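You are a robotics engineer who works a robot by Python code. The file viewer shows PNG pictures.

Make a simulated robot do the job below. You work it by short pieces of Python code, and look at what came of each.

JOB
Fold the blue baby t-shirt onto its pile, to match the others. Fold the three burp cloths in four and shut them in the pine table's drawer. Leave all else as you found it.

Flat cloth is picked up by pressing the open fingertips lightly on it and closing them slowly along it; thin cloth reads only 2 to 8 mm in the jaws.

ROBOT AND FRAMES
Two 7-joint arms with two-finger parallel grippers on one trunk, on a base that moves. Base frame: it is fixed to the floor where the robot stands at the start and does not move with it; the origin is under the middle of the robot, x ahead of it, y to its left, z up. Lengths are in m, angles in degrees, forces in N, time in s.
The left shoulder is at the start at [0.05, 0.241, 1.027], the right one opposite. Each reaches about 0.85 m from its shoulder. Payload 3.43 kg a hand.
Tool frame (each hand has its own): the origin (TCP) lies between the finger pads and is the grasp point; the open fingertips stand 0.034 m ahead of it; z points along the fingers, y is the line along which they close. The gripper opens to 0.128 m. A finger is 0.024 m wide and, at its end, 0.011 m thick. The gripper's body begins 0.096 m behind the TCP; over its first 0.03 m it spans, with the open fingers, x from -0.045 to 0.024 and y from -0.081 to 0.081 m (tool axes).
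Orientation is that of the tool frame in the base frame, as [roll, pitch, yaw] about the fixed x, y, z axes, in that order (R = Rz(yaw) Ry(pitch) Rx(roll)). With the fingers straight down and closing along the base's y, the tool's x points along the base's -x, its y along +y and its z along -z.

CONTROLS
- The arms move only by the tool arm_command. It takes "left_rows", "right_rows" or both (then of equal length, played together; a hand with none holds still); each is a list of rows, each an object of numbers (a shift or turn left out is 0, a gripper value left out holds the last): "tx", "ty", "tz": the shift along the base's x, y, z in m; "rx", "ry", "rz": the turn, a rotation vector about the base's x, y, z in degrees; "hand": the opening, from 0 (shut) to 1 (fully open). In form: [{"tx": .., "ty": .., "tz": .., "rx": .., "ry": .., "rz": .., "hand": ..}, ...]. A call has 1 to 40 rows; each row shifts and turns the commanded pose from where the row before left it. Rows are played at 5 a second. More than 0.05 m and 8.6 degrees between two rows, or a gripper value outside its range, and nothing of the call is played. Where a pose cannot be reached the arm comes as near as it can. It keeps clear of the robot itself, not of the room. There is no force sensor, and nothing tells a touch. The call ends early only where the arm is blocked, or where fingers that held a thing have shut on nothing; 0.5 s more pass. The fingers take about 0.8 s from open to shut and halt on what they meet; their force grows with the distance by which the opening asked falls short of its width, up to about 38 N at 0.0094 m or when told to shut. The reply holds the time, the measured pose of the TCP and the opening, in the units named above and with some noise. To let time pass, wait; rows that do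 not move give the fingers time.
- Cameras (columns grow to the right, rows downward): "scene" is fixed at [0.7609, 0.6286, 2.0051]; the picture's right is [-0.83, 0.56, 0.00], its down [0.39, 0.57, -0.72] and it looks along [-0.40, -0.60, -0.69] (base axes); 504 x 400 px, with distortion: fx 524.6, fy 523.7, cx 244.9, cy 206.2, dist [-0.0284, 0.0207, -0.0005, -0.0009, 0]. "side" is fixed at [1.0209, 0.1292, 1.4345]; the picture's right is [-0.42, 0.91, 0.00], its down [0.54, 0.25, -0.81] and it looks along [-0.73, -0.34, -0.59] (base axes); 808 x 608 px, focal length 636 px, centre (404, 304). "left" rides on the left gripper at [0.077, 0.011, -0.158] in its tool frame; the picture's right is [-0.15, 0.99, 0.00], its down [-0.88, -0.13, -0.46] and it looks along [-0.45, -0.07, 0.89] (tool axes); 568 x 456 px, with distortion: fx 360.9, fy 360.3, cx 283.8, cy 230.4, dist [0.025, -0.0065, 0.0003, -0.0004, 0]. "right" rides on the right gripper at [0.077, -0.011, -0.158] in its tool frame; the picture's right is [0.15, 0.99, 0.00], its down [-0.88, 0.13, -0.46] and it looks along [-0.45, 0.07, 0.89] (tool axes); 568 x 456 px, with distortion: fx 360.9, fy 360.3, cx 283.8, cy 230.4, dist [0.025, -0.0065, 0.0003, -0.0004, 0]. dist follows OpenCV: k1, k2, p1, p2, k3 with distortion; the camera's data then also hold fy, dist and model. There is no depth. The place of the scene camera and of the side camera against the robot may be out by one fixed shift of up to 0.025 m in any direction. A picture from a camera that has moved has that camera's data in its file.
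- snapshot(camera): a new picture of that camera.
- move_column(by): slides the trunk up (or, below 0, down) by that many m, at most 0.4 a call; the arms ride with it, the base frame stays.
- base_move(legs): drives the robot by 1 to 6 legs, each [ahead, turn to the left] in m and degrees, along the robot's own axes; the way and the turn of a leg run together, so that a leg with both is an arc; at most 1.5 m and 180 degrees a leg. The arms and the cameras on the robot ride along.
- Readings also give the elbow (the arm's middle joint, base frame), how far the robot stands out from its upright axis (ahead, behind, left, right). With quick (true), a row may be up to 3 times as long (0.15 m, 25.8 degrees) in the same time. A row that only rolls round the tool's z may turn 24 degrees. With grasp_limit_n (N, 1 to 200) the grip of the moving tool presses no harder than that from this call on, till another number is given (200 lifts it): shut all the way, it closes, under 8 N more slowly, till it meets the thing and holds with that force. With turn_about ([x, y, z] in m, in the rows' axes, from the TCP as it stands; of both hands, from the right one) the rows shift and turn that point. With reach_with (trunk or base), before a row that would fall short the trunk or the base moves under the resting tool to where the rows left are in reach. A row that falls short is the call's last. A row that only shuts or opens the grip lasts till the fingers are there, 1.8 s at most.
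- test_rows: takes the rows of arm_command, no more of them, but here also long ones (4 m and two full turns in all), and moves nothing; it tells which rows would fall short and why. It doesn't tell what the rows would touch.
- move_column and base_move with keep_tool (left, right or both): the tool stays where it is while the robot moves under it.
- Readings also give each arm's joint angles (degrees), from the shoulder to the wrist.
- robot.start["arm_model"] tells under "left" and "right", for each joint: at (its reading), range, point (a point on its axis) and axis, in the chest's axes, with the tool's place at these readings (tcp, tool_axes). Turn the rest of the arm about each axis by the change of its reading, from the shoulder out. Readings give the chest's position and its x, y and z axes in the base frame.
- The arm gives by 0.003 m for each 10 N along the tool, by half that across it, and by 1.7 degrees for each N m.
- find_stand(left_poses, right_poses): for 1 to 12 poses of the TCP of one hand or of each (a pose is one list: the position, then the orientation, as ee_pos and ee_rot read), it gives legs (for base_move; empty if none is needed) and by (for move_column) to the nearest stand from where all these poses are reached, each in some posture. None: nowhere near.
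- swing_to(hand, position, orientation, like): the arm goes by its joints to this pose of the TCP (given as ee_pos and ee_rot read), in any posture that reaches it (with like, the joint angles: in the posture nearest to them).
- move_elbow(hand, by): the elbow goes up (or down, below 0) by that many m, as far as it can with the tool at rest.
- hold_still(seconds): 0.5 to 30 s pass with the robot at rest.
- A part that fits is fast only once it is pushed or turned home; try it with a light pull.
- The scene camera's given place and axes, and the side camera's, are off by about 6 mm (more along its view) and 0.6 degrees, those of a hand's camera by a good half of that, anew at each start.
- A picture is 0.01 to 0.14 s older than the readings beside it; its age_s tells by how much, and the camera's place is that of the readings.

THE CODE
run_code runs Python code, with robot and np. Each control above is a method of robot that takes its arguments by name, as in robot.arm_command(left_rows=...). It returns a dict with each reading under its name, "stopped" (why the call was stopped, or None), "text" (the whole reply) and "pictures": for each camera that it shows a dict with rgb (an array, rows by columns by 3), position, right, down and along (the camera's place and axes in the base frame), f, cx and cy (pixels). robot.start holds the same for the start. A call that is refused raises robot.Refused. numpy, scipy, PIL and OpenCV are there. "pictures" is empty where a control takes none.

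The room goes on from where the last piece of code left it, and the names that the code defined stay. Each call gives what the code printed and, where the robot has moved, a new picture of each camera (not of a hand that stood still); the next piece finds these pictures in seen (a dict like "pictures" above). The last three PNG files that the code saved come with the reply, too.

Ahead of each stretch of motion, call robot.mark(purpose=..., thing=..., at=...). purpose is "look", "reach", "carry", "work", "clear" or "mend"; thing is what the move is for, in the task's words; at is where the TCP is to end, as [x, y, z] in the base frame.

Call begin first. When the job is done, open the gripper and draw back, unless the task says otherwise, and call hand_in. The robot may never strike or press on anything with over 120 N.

Request:
begin()

```text
The code runs in /workdir/runs/start0.
t: 0.0
left_ee_pos: [0.4356, 0.0646, 0.9847]
left_ee_rot: [-179.9, -0.2, 180.0]
left_width: 0.128
left_joint angles: [120.6, 20.7, -95.5, 87.9, -61.4, 96.6, -112.5]
left_elbow: [0.307, 0.332, 1.1771]
right_ee_pos: [0.3629, -0.2496, 0.931]
right_ee_rot: [179.9, 0.0, 179.9]
right_width: 0.128
right_joint angles: [123.2, 59.2, -100.8, 119.3, -66.5, 97.4, -119.9]
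right_elbow: [0.199, -0.497, 1.12]
trunk travel left (down, up): [-0.198, 0.203]
robot x, y, heading: [-0.0003, 0.0012, -0.2]
stands out: [0.48, 0.28, 0.39, 0.56]
chest position: [-0.0, -0.0, 1.0271]
chest axes: [[1.0, 0.0, 0.0], [0.0, 1.0, 0.0], [0.0, 0.0, 1.0]]
at 0 s; pictures: scene, right, left, side
```

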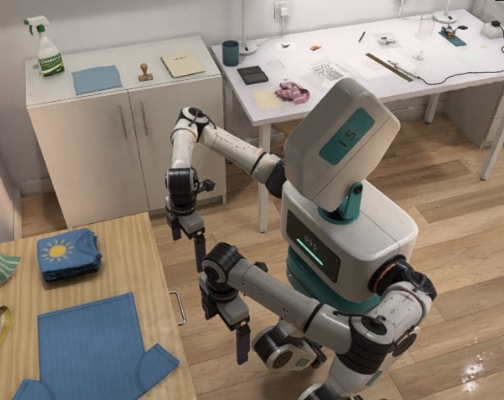

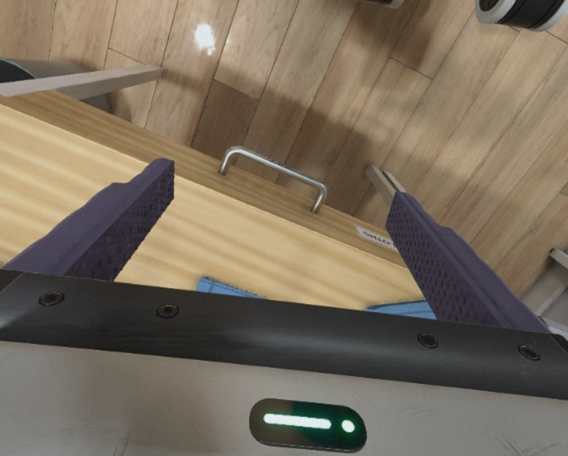

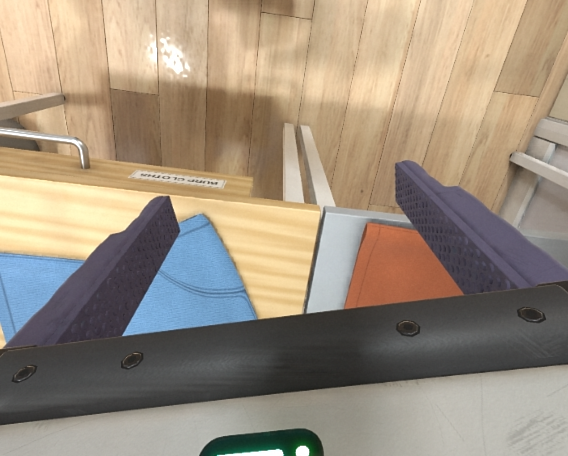

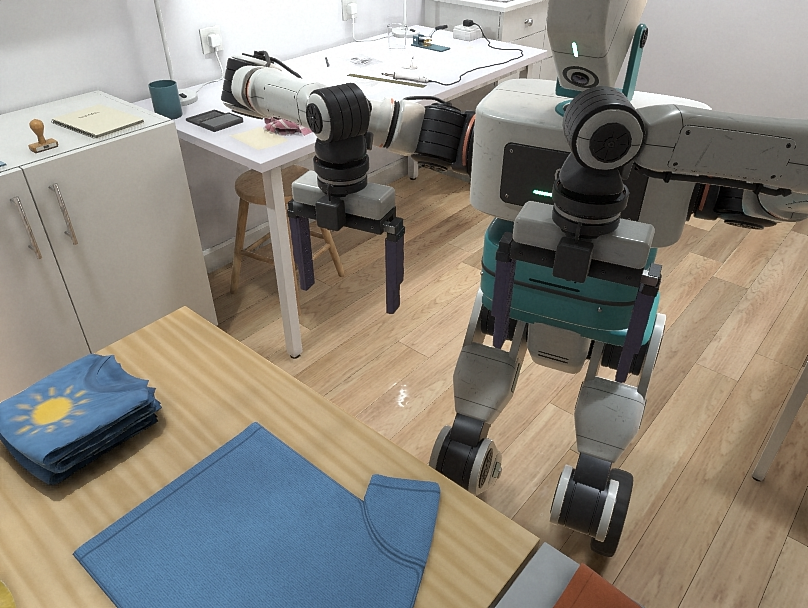

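```python
import numpy as np, cv2, json
from PIL import Image
print(robot.start.keys())
for k,v in robot.start['pictures'].items():
    print(k,{a:(b if a!='rgb' else b.shape) for a,b in v.items()})
print(robot.start['arm_model'])
print(robot.start['text'])
def save(p,name,s=2,box=None):
    im=p['rgb'] if isinstance(p,dict) else p
    if box: im=im[box[1]:box[3],box[0]:box[2]]
    im=cv2.resize(np.asarray(im),None,fx=s,fy=s,interpolation=cv2.INTER_CUBIC)
    Image.fromarray(im).save(name)
P0=robot.start['pictures']
save(P0['scene'],'scene.png',3)
save(P0['side'],'side.png',2)
save(P0['left'],'left.png',2)
```

```text
dict_keys(['stopped', 'text', 't', 'left_ee_pos', 'left_ee_rot', 'left_width', 'left_joint angles', 'left_elbow', 'right_ee_pos', 'right_ee_rot', 'right_width', 'right_joint angles', 'right_elbow', 'trunk travel left (down, up)', 'robot x, y, heading', 'stands out', 'chest position', 'chest axes', 'pictures', 'arm_model'])
scene {'position': array([0.7609, 0.6286, 2.0051]), 'right': array([-0.8285,  0.56  ,  0.    ]), 'down': array([ 0.3881,  0.5741, -0.721 ]), 'along': array([-0.4038, -0.5973, -0.693 ]), 'f': 524.6, 'cx': 244.9, 'cy': 206.2, 'fy': 523.7, 'dist': array([-0.0284,  0.0207, -0.0005, -0.0009,  0.    ]), 'model': 'radial', 'age_s': 0.074, 'rgb': (400, 504, 3)}
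right {'position': array([ 0.2852, -0.2617,  1.0897]), 'right': array([-0.1465,  0.9892,  0.0024]), 'down': array([0.88  , 0.1292, 0.457 ]), 'along': array([ 0.4517,  0.0691, -0.8895]), 'f': 360.9, 'cx': 283.8, 'cy': 230.4, 'fy': 360.3, 'dist': array([ 0.025 , -0.0065,  0.0003, -0.0004,  0.    ]), 'model': 'radial', 'age_s': 0.035, 'rgb': (456, 568, 3)}
left {'position': array([0.3591, 0.0761, 1.1443]), 'right': array([ 1.459e-01,  9.893e-01, -3.000e-04]), 'down': array([ 0.8819, -0.1299,  0.4532]), 'along': array([ 0.4482, -0.0665, -0.8914]), 'f': 360.9, 'cx': 283.8, 'cy': 230.4, 'fy': 360.3, 'dist': array([ 0.025 , -0.0065,  0.0003, -0.0004,  0.    ]), 'model': 'radial', 'age_s': 0.047, 'rgb': (456, 568, 3)}
side {'position': array([1.0209, 0.1292, 1.4345]), 'right': array([-0.4158,  0.9094,  0.    ]), 'down': array([ 0.5383,  0.2461, -0.806 ]), 'along': array([-0.733 , -0.3352, -0.5919]), 'f': 636.5, 'cx': 404.0, 'cy': 304.0, 'age_s': 0.072, 'rgb': (608, 808, 3)}
{'left': {'at': [120.63, 20.74, -95.45, 87.91, -61.36, 96.64, -112.55], 'range': [[-66.0, 170.0], [-23.0, 147.0], [-147.0, 147.0], [2.0, 144.0], [-164.0, 164.0], [-115.0, 115.0], [-172.0, 172.0]], 'point': [[0.05, 0.1767, 0.0], [0.05, 0.2411, 0.0], [0.1248, 0.2741, 0.0443], [0.3065, 0.3323, 0.1497], [0.3589, 0.252, 0.1702], [0.4366, 0.0648, 0.1936], [0.4363, 0.0647, 0.1386]], 'axis': [[0.0, -1.0, 0.0], [-0.5095, 0.0, 0.8605], [-0.8048, -0.3541, -0.4765], [0.4782, 0.0889, -0.8737], [-0.3808, 0.9175, -0.1151], [0.9238, 0.3829, -0.0041], [0.004, 0.0011, 1.0]], 'slides': [False, False, False, False, False, False, False], 'tcp': [0.4356, 0.0646, -0.0424], 'tool_axes': [[-1.0, 0.0006, 0.004], [0.0006, 1.0, -0.0011], [-0.004, -0.0011, -1.0]]}, 'right': {'at': [123.24, 59.23, -100.78, 119.29, -66.52, 97.41, -119.93],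 'range': [[-66.0, 170.0], [-23.0, 147.0], [-147.0, 147.0], [2.0, 144.0], [-164.0, 164.0], [-115.0, 115.0], [-172.0, 172.0]], 'point': [[0.05, -0.1768, 0.0], [0.05, -0.2412, 0.0], [0.0898, -0.3211, 0.0261], [0.1988, -0.4974, 0.0931], [0.2618, -0.4251, 0.1134], [0.3629, -0.2499, 0.1399], [0.3629, -0.2499, 0.0849]], 'axis': [[0.0, -1.0, 0.0], [0.5481, 0.0, -0.8364], [0.4279, -0.8592, 0.2804], [-0.4041, 0.0957, 0.9097], [0.4958, 0.8587, 0.1299], [-0.866, 0.5, 0.0006], [-0.0001, 0.0012, -1.0]], 'slides': [False, False, False, False, False, False, False], 'tcp': [0.3629, -0.2496, -0.0961], 'tool_axes': [[-1.0, 0.0012, 0.0001], [0.0012, 1.0, 0.0012], [-0.0001, 0.0012, -1.0]]}}
t: 0.0
left_ee_pos: [0.4356, 0.0646, 0.9847]
left_ee_rot: [-179.9, -0.2, 180.0]
left_width: 0.128
left_joint angles: [120.6, 20.7, -95.5, 87.9, -61.4, 96.6, -112.5]
left_elbow: [0.307, 0.332, 1.1771]
right_ee_pos: [0.3629, -0.2496, 0.931]
right_ee_rot: [179.9, 0.0, 179.9]
right_width: 0.128
right_joint angles: [123.2, 59.2, -100.8, 119.3, -66.5, 97.4, -119.9]
right_elbow: [0.199, -0.497, 1.12]
trunk travel left (down, up): [-0.198, 0.203]
robot x, y, heading: [-0.0003, 0.0012, -0.2]
stands out: [0.48, 0.28, 0.39, 0.56]
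chest position: [-0.0, -0.0, 1.0271]
chest axes: [[1.0, 0.0, 0.0], [0.0, 1.0, 0.0], [0.0, 0.0, 1.0]]
at 0 s; pictures: scene.png, side.png, left.png
```

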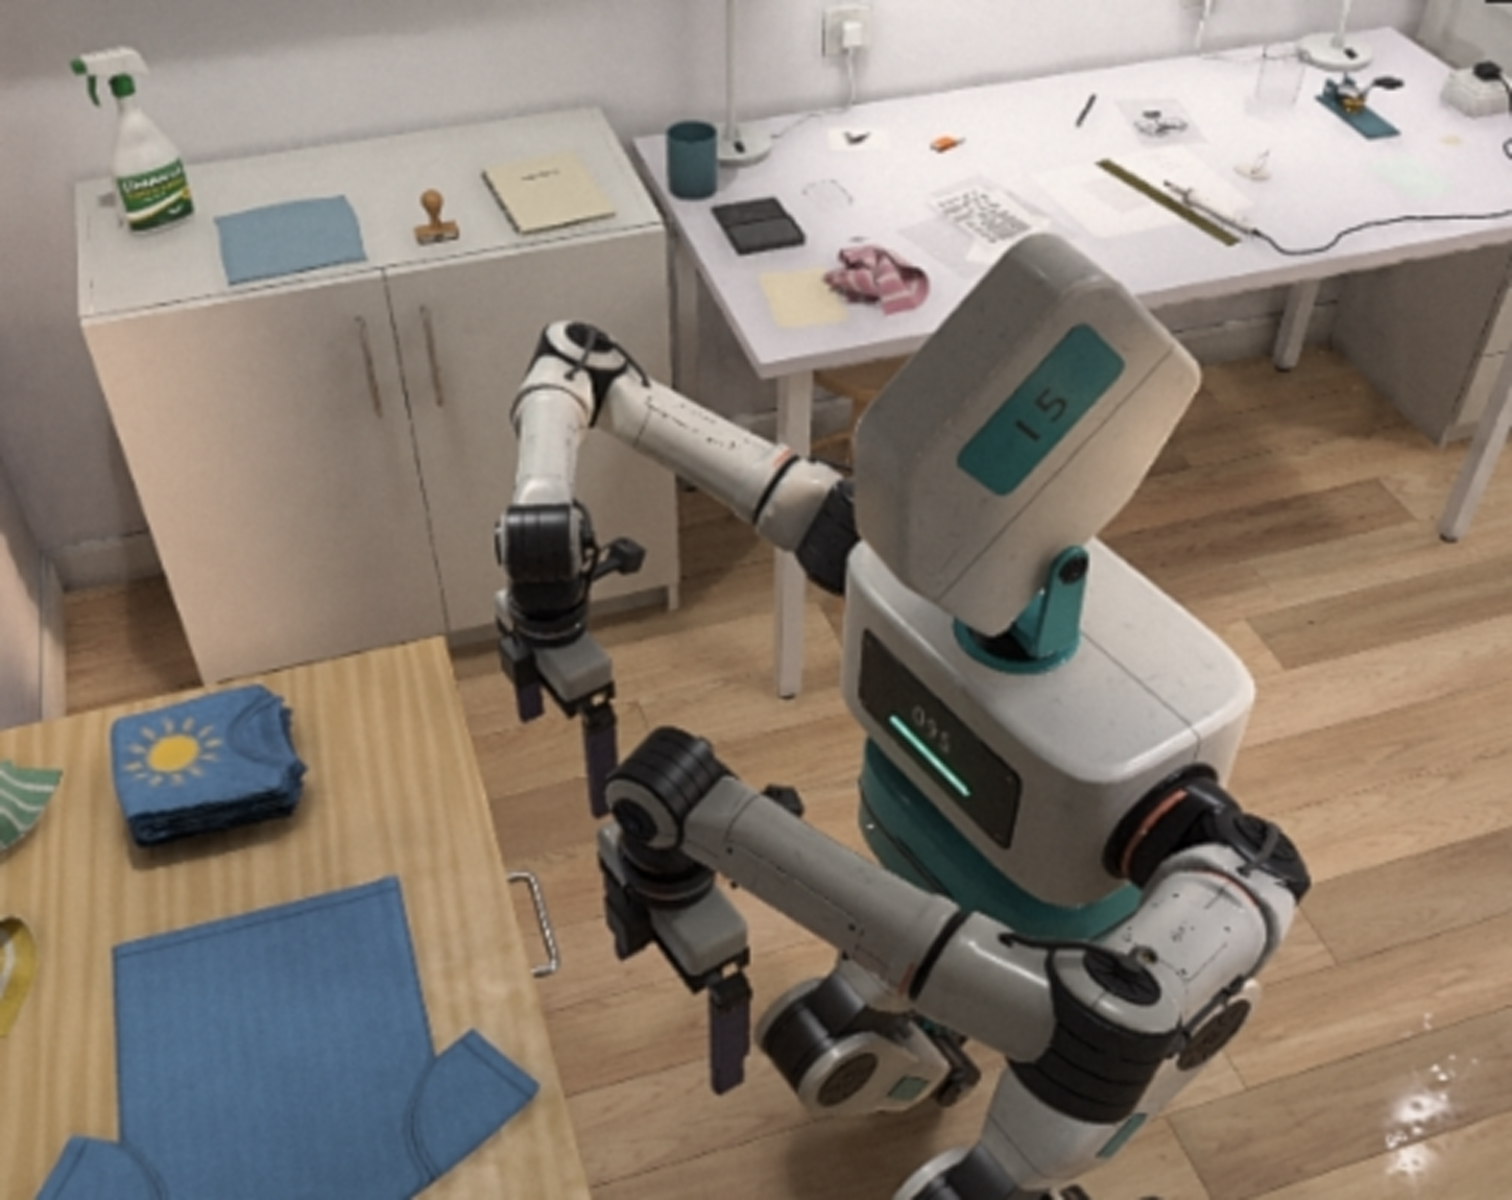

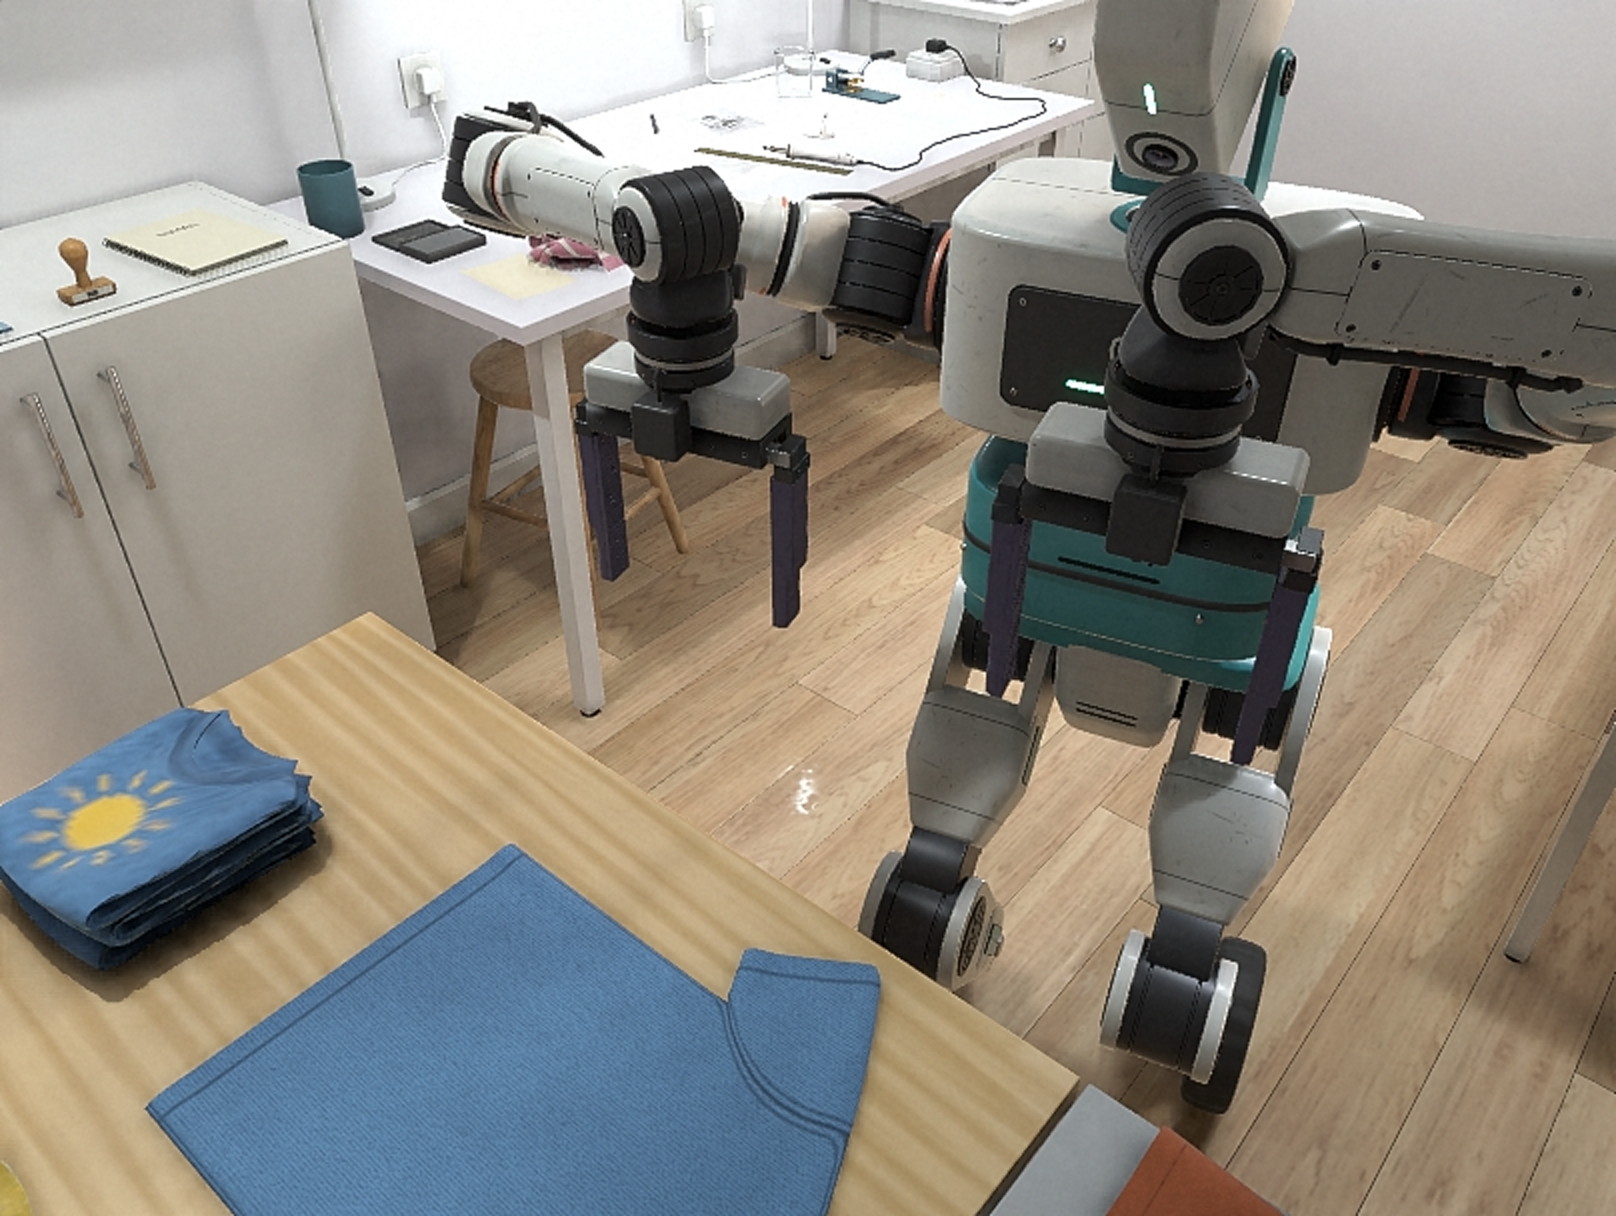

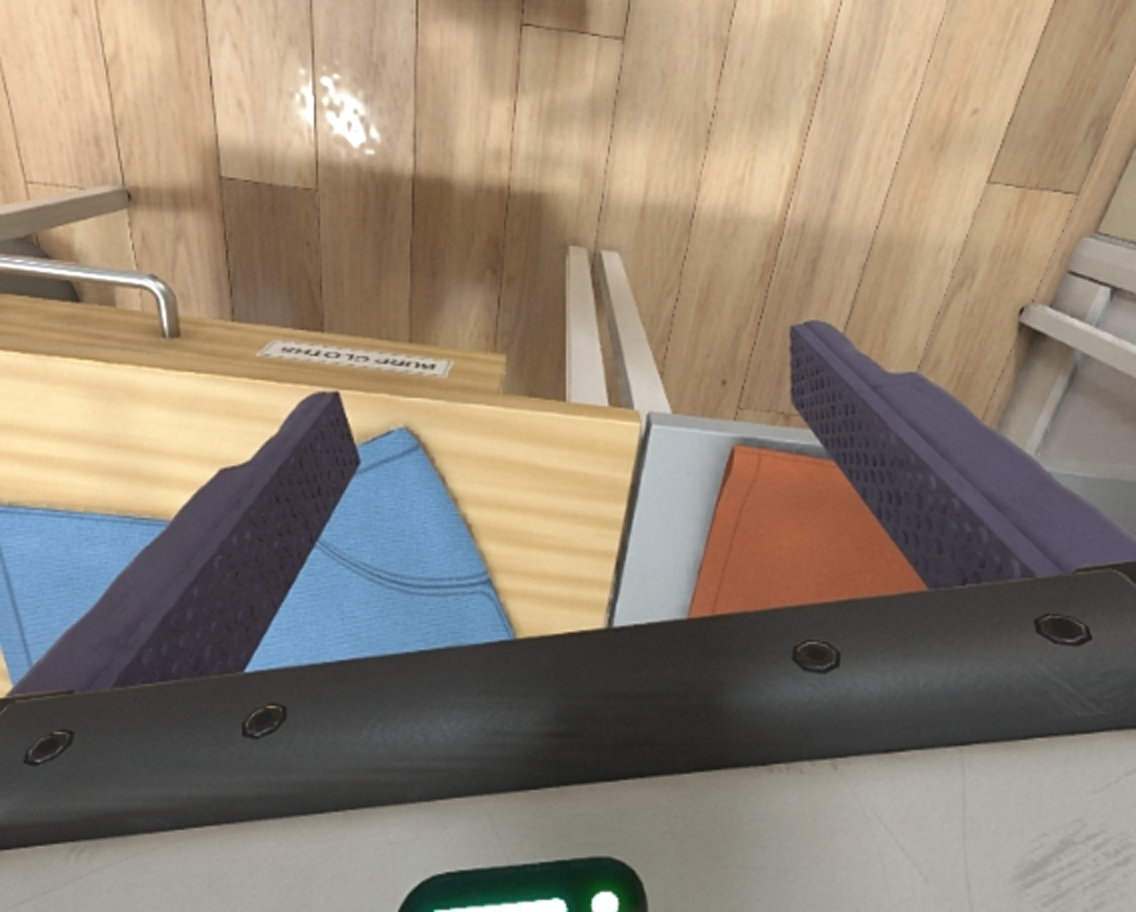

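```python
def K(p):
    return np.array([[p['f'],0,p['cx']],[0,p.get('fy',p['f']),p['cy']],[0,0,1.]])
def D(p): return np.array(p.get('dist',np.zeros(5)),float)
def Rc(p):
    R=np.array([p['right'],p['down'],p['along']],float)
    U,_,Vt=np.linalg.svd(R); return U@Vt
def ray(p,uv):
    x=cv2.undistortPoints(np.array(uv,float).reshape(1,1,2),K(p),D(p))[0,0]
    d=Rc(p).T@np.array([x[0],x[1],1.]); return np.array(p['position'],float),d/np.linalg.norm(d)
def onz(p,uv,z):
    o,d=ray(p,uv); return o+d*(z-o[2])/d[2]
def proj(p,X):
    X=np.array(X,float).reshape(-1,3)
    Xc=(X-np.array(p['position']))@Rc(p).T
    uv,_=cv2.projectPoints(Xc,np.zeros(3),np.zeros(3),K(p),D(p)); return uv.reshape(-1,2)
def tri(obs):
    A=np.zeros((3,3));b=np.zeros(3);rs=[]
    for p,uv in obs:
        o,d=ray(p,uv);M=np.eye(3)-np.outer(d,d);A+=M;b+=M@o;rs.append((o,M))
    X=np.linalg.solve(A,b);return X.round(4),[round(float(np.linalg.norm(M@(X-o))),4) for o,M in rs]
np.set_printoptions(precision=4,suppress=True,linewidth=150)
sc,sd,L,R=P0['scene'],P0['side'],P0['left'],P0['right']
def s3(u,v): return ((u+.5)/3-.5,(v+.5)/3-.5)
def s2(u,v): return ((u+.5)/2-.5,(v+.5)/2-.5)
print('tableR',tri([(sc,s3(443,637)),(sd,s2(372,612))]))
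print('hemN',tri([(sc,s3(397,877)),(sd,s2(512,844))]),tri([(sc,s3(397,877)),(sd,s2(512,844)),(R,(202,277))]))
print('hemF',tri([(sc,s3(113,947)),(sd,s2(147,1107))]))
print('sl1',tri([(sc,s3(472,1031)),(sd,s2(745,949))]))
print('sl2',tri([(sc,s3(539,1086)),(sd,s2(879,966))]),tri([(sc,s3(539,1086)),(sd,s2(879,966)),(L,s2(404,428))]))
print('tableL',tri([(sd,s2(1079,1079)),(L,s2(640,411))]))
print('sun',tri([(sc,s3(175,753)),(sd,s2(104,822))]))
print('handle',tri([(R,(318,208)),(L,s2(170,332))]))
save(R,'right.png',2)
save(sd,'pile.png',6,(0,330,190,520))
save(sc,'pile2.png',8,(0,200,130,340))
```

```text
tableR (array([ 0.3099, -0.6503,  0.7168]), [0.0009, 0.0009])
hemN (array([ 0.5067, -0.3525,  0.726 ]), [0.0019, 0.0019]) (array([ 0.5225, -0.3237,  0.7602]), [0.0096, 0.01, 0.0073])
hemF (array([ 0.7714, -0.4521,  0.6972]), [0.0026, 0.0026])
sl1 (array([ 0.5281, -0.1453,  0.7371]), [0.0027, 0.0027])
sl2 (array([ 0.5068, -0.0569,  0.7436]), [0.0044, 0.0044]) (array([ 0.5149, -0.0486,  0.7585]), [0.008, 0.0052, 0.0049])
tableL (array([0.535 , 0.0918, 0.7401]), [0.0024, 0.0024])
sun (array([ 0.6374, -0.6103,  0.7582]), [0.0014, 0.0014])
handle (array([ 0.4547, -0.195 ,  0.6913]), [0.003, 0.003])
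at 0 s; pictures: right.png, pile.png, pile2.png
```

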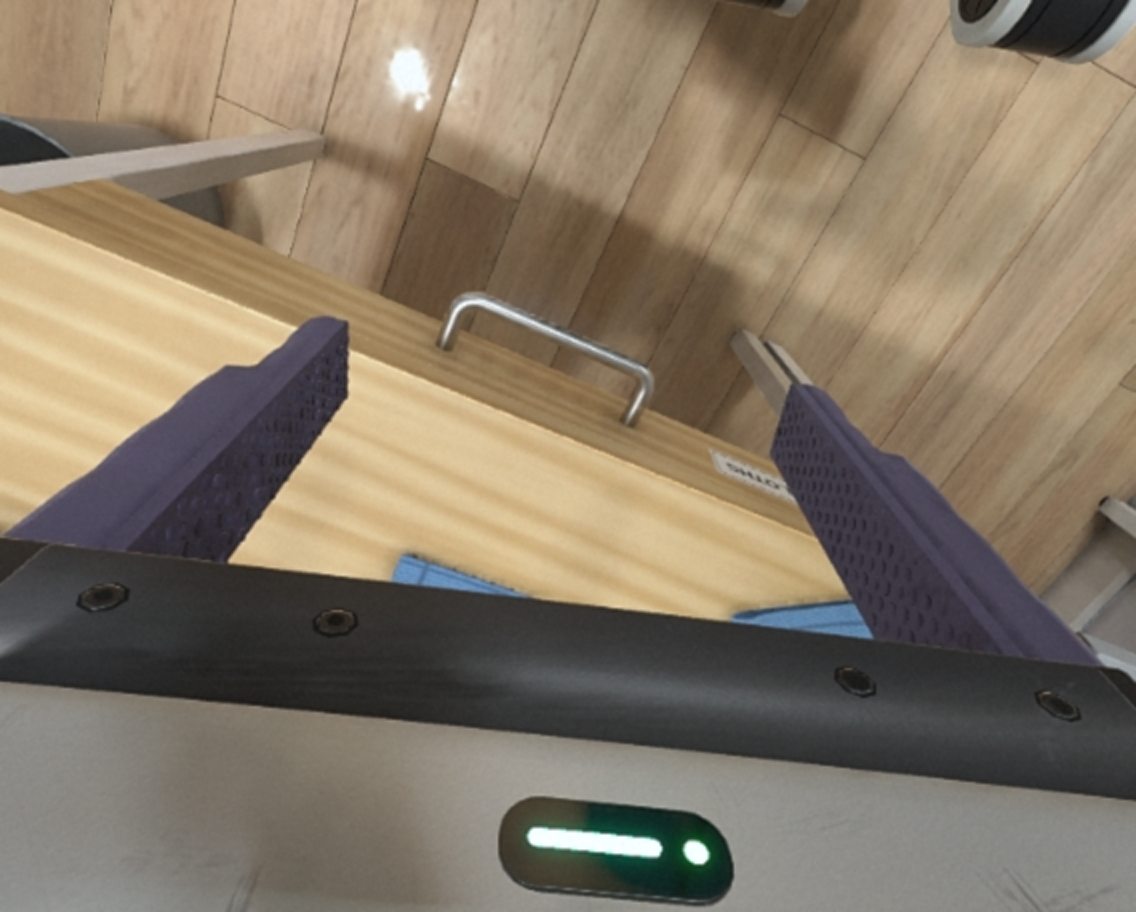

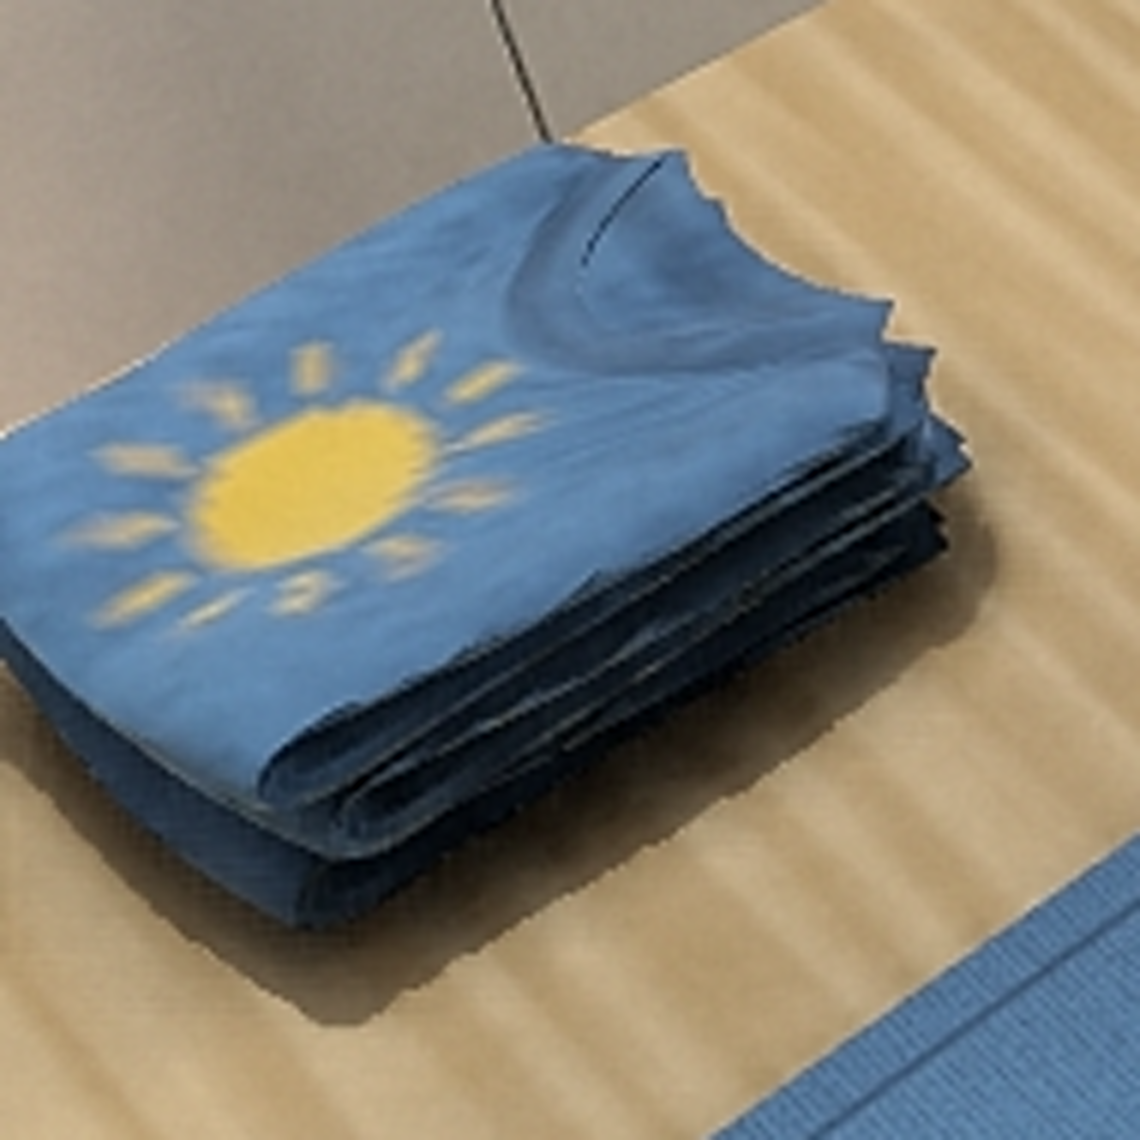

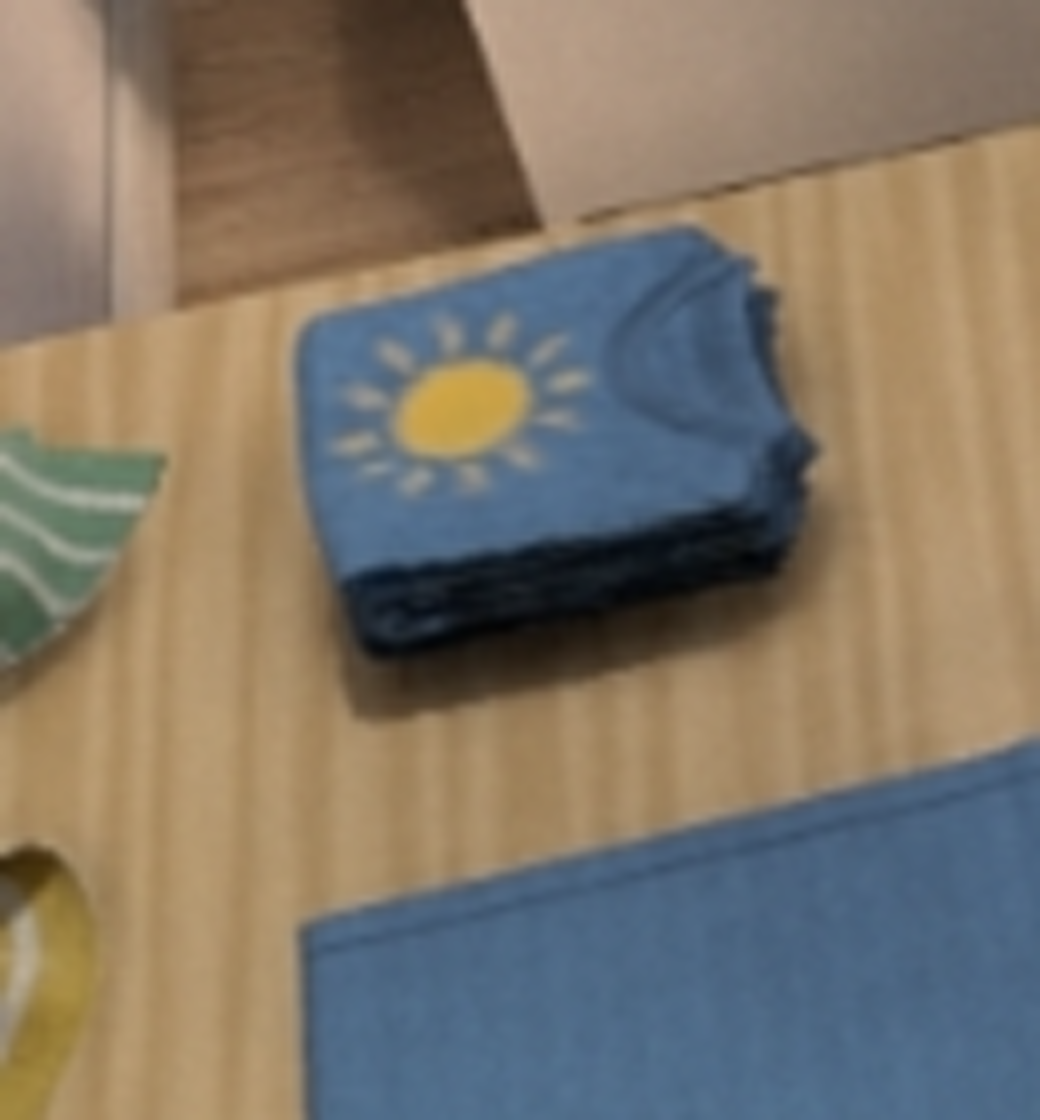

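```python
from scipy.spatial.transform import Rotation as Rot
def RM(rpy): return Rot.from_euler('xyz',rpy,degrees=True).as_matrix()
def tips(pos,rpy,w):
    Rm=RM(rpy);out=[]
    for s in(-1,1):
        for x,y in((-0.012,0),(0.012,0),(0.012,0.011),(-0.012,0.011)):
            out.append(np.array(pos)+Rm@np.array([x,s*(w/2+y),0.034]))
    return np.array(out)
def crop(p,box,s,pts=None,grid=True):
    im=np.ascontiguousarray(p['rgb'][box[1]:box[3],box[0]:box[2]])
    im=cv2.resize(im,None,fx=s,fy=s,interpolation=cv2.INTER_CUBIC)
    if pts is not None:
        for u,v in pts:
            cv2.circle(im,(int(round((u-box[0]+.5)*s-.5)),int(round((v-box[1]+.5)*s-.5))),3,(255,0,0),-1)
    if grid:
        st=10 if s>=5 else (20 if s>=3 else 50)
        for u in range((box[0]//st+1)*st,box[2],st):
            x=int((u-box[0]+.5)*s);cv2.line(im,(x,0),(x,8),(255,255,0),1);cv2.putText(im,str(u),(x-12,20),0,0.4,(255,255,0),1)
        for v in range((box[1]//st+1)*st,box[3],st):
            y=int((v-box[1]+.5)*s);cv2.line(im,(0,y),(8,y),(255,255,0),1);cv2.putText(im,str(v),(10,y+4),0,0.4,(255,255,0),1)
    return im
S0=robot.start
TL=tips(S0['left_ee_pos'],S0['left_ee_rot'],0.128);TR=tips(S0['right_ee_pos'],S0['right_ee_rot'],0.128)
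T=np.vstack([TL,TR])
Image.fromarray(crop(sd,(280,240,660,400),4,proj(sd,T))).save('a.png')
Image.fromarray(crop(sc,(150,200,280,380),7,proj(sc,T))).save('b.png')
Image.fromarray(np.vstack([crop(L,(120,120,460,260),4,proj(L,TL)),crop(R,(120,120,460,260),4,proj(R,TR))])).save('c.png')
print(proj(sd,T),proj(sc,T),proj(L,TL),proj(R,TR))
```

```text
[[507.1025 346.0666]
 [513.0239 334.332 ]
 [504.2453 331.9397]
 [498.1484 343.5613]
 [618.1408 377.1346]
 [621.7232 363.9551]
 [631.6665 366.6648]
 [628.3133 379.9808]
 [313.3017 288.1221]
 [321.6236 279.8349]
 [315.3247 278.1395]
 [306.9181 286.3625]
 [391.4672 309.6682]
 [398.6799 300.5755]
 [405.643  302.4497]
 [398.5373 311.617 ]] [[205.7396 324.1101]
 [214.4268 319.2671]
 [212.0008 316.0306]
 [203.3405 320.8234]
 [235.6273 365.0179]
 [244.6308 359.5288]
 [247.4081 363.2282]
 [238.3773 368.7786]
 [171.6115 244.3071]
 [179.0556 240.8162]
 [177.2001 238.4668]
 [169.7771 241.9273]
 [194.2224 273.6231]
 [201.9166 269.7469]
 [203.9969 272.3782]
 [196.2809 276.2904]] [[180.881  230.5088]
 [169.2581 193.5162]
 [150.5133 196.1279]
 [163.0557 232.8966]
 [396.0878 201.5883]
 [395.9008 161.444 ]
 [416.3808 158.5016]
 [415.4866 198.9732]] [[171.0935 202.7235]
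 [171.3549 162.5506]
 [150.7726 159.5679]
 [151.6005 200.082 ]
 [386.5069 231.851 ]
 [398.2026 194.965 ]
 [416.889  197.5968]
 [404.281  234.2489]]
at 0 s; pictures: a.png, b.png, c.png
```

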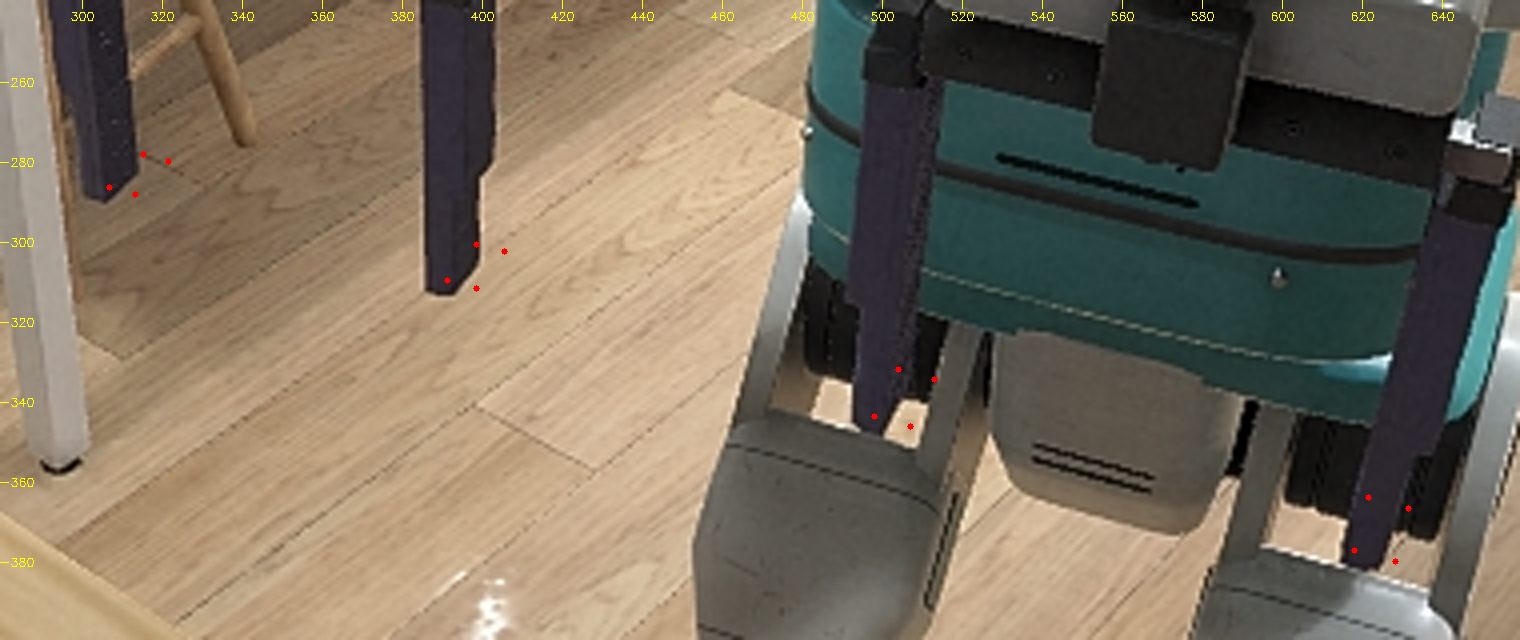

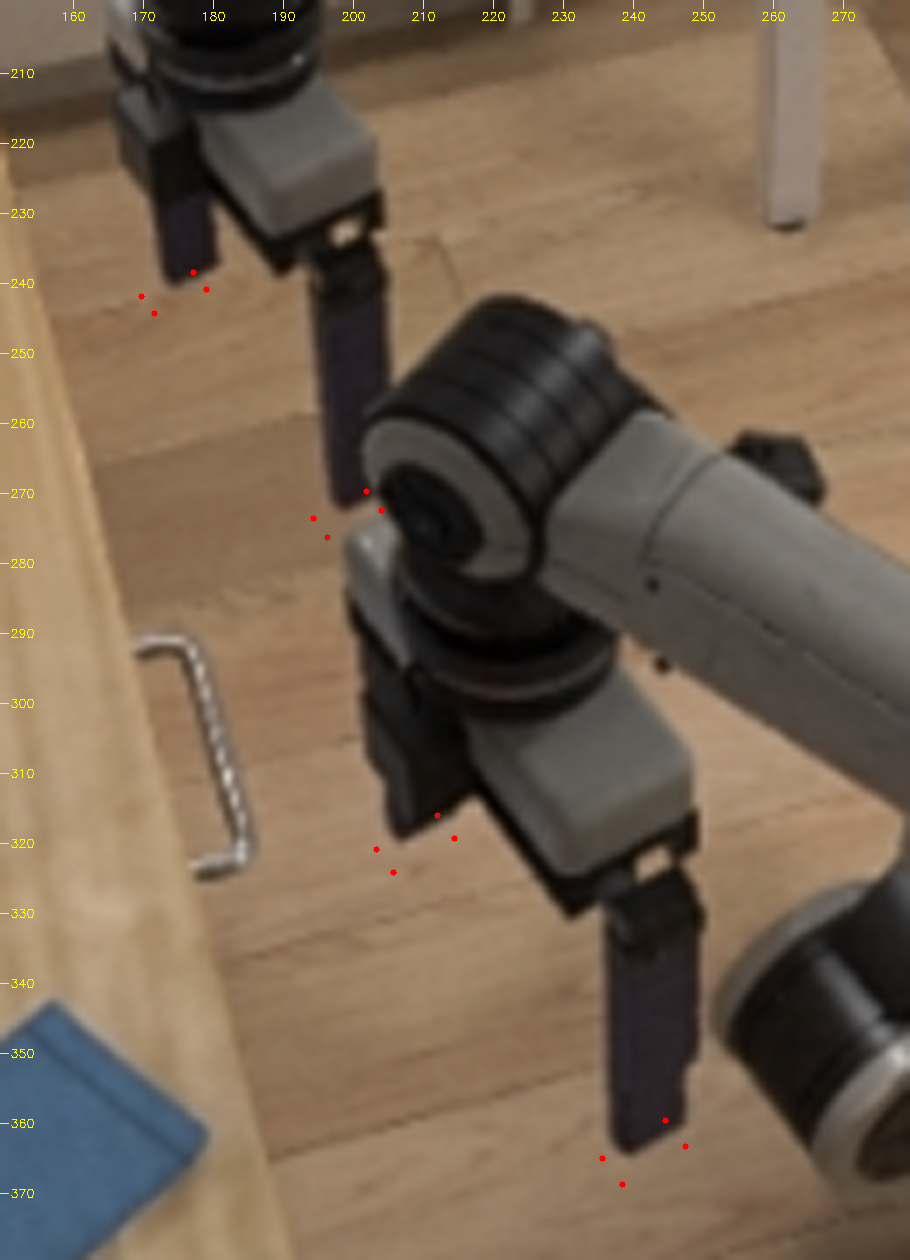

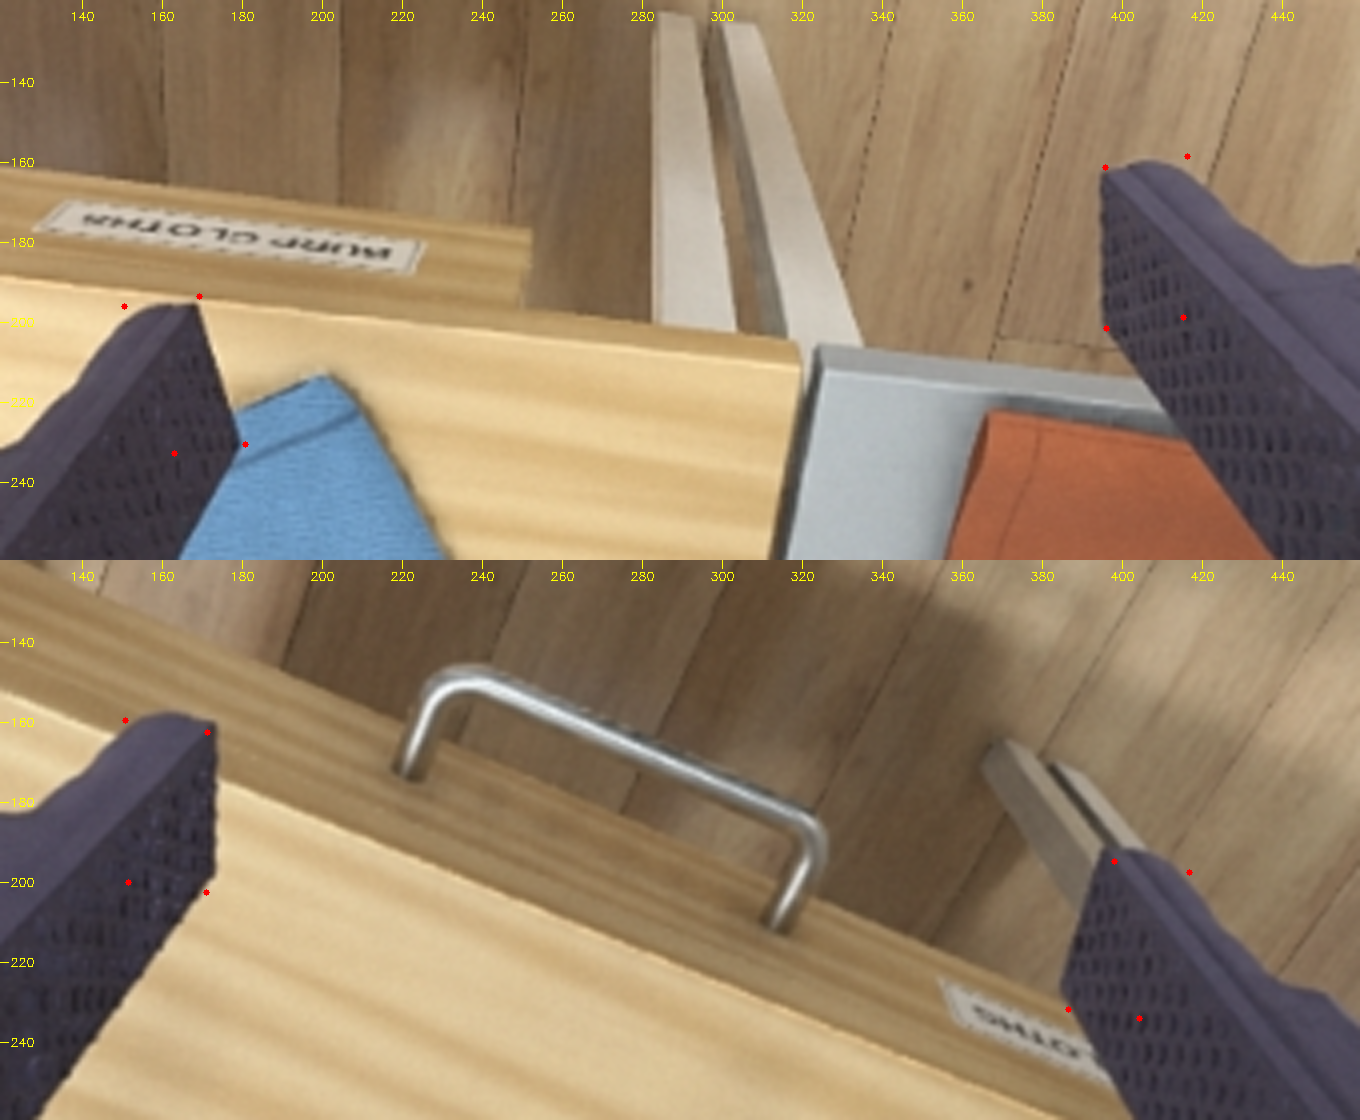

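```python
def patches(items,r=12,s=8,cols=7):
    ims=[]
    for name,p,(u,v) in items:
        big=cv2.copyMakeBorder(p['rgb'],r+2,r+2,r+2,r+2,cv2.BORDER_CONSTANT)
        M=np.array([[s,0,-(u+r+2)*s+r*s],[0,s,-(v+r+2)*s+r*s]],float)
        im=cv2.warpAffine(big,M,(2*r*s,2*r*s),flags=cv2.INTER_CUBIC)
        cv2.circle(im,(r*s,r*s),2,(255,0,0),-1)
        cv2.putText(im,name,(3,12),0,0.45,(255,255,0),1)
        ims.append(cv2.copyMakeBorder(im,1,1,1,1,cv2.BORDER_CONSTANT))
    while len(ims)%cols: ims.append(np.zeros_like(ims[0]))
    return np.vstack([np.hstack(ims[i:i+cols]) for i in range(0,len(ims),cols)])
OBS={
'tableR':{'sc':s3(443,637),'sd':s2(372,612)},
'hemN':{'sc':s3(397,877),'sd':s2(512,844),'R':s2(403,555)},
'hemF':{'sc':s3(113,947),'sd':s2(147,1107)},
'sl1':{'sc':s3(472,1031),'sd':s2(745,949),'R':s2(733,619)},
'sl2':{'sc':s3(539,1086),'sd':s2(879,966),'L':(200.5,213.3)},
'pitN':{'sc':s3(434,1058),'sd':s2(727,1001)},
'tableL':{'sd':s2(1079,1079),'L':(319.5,211)},
'greyR':{'sd':s2(1090,1085),'L':(325.5,211)},
'orange':{'sd':s2(1163,1127),'L':(366.5,222)},
'sun':{'sc':s3(175,753),'sd':s2(104,822)},
'h1':{'R':(314,211),'L':s2(170,333)},
'deskC':{'sc':s3(762,362),'sd':s2(521,327)},
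'cabC':{'sc':s3(664,224),'sd':s2(348,240)},
'cabB':{'sc':s3(600,109),'sd':s2(199,181)},
'book':{'sc':s3(519,232),'sd':s2(191,274)},
'foot':{'sc':s3(787,697),'sd':s2(591,716)},
'floor1':{'R':s2(429,159),'L':s2(221,179)},
'floor2':{'R':s2(518,199),'L':s2(316,189)},
'legfoot':{'R':s2(1102,503),'L':s2(1021,314),'sd':s2(1514,963)},
'stamp':{'sc':s3(432,200),'sd':s2(73,252)},
}
CAM={'sc':sc,'sd':sd,'L':L,'R':R}
it=[(k+':'+c,CAM[c],uv) for k,o in OBS.items() for c,uv in o.items()]
Image.fromarray(patches(it)).save('a.png')
```

```text
at 0 s; pictures: a.png
```

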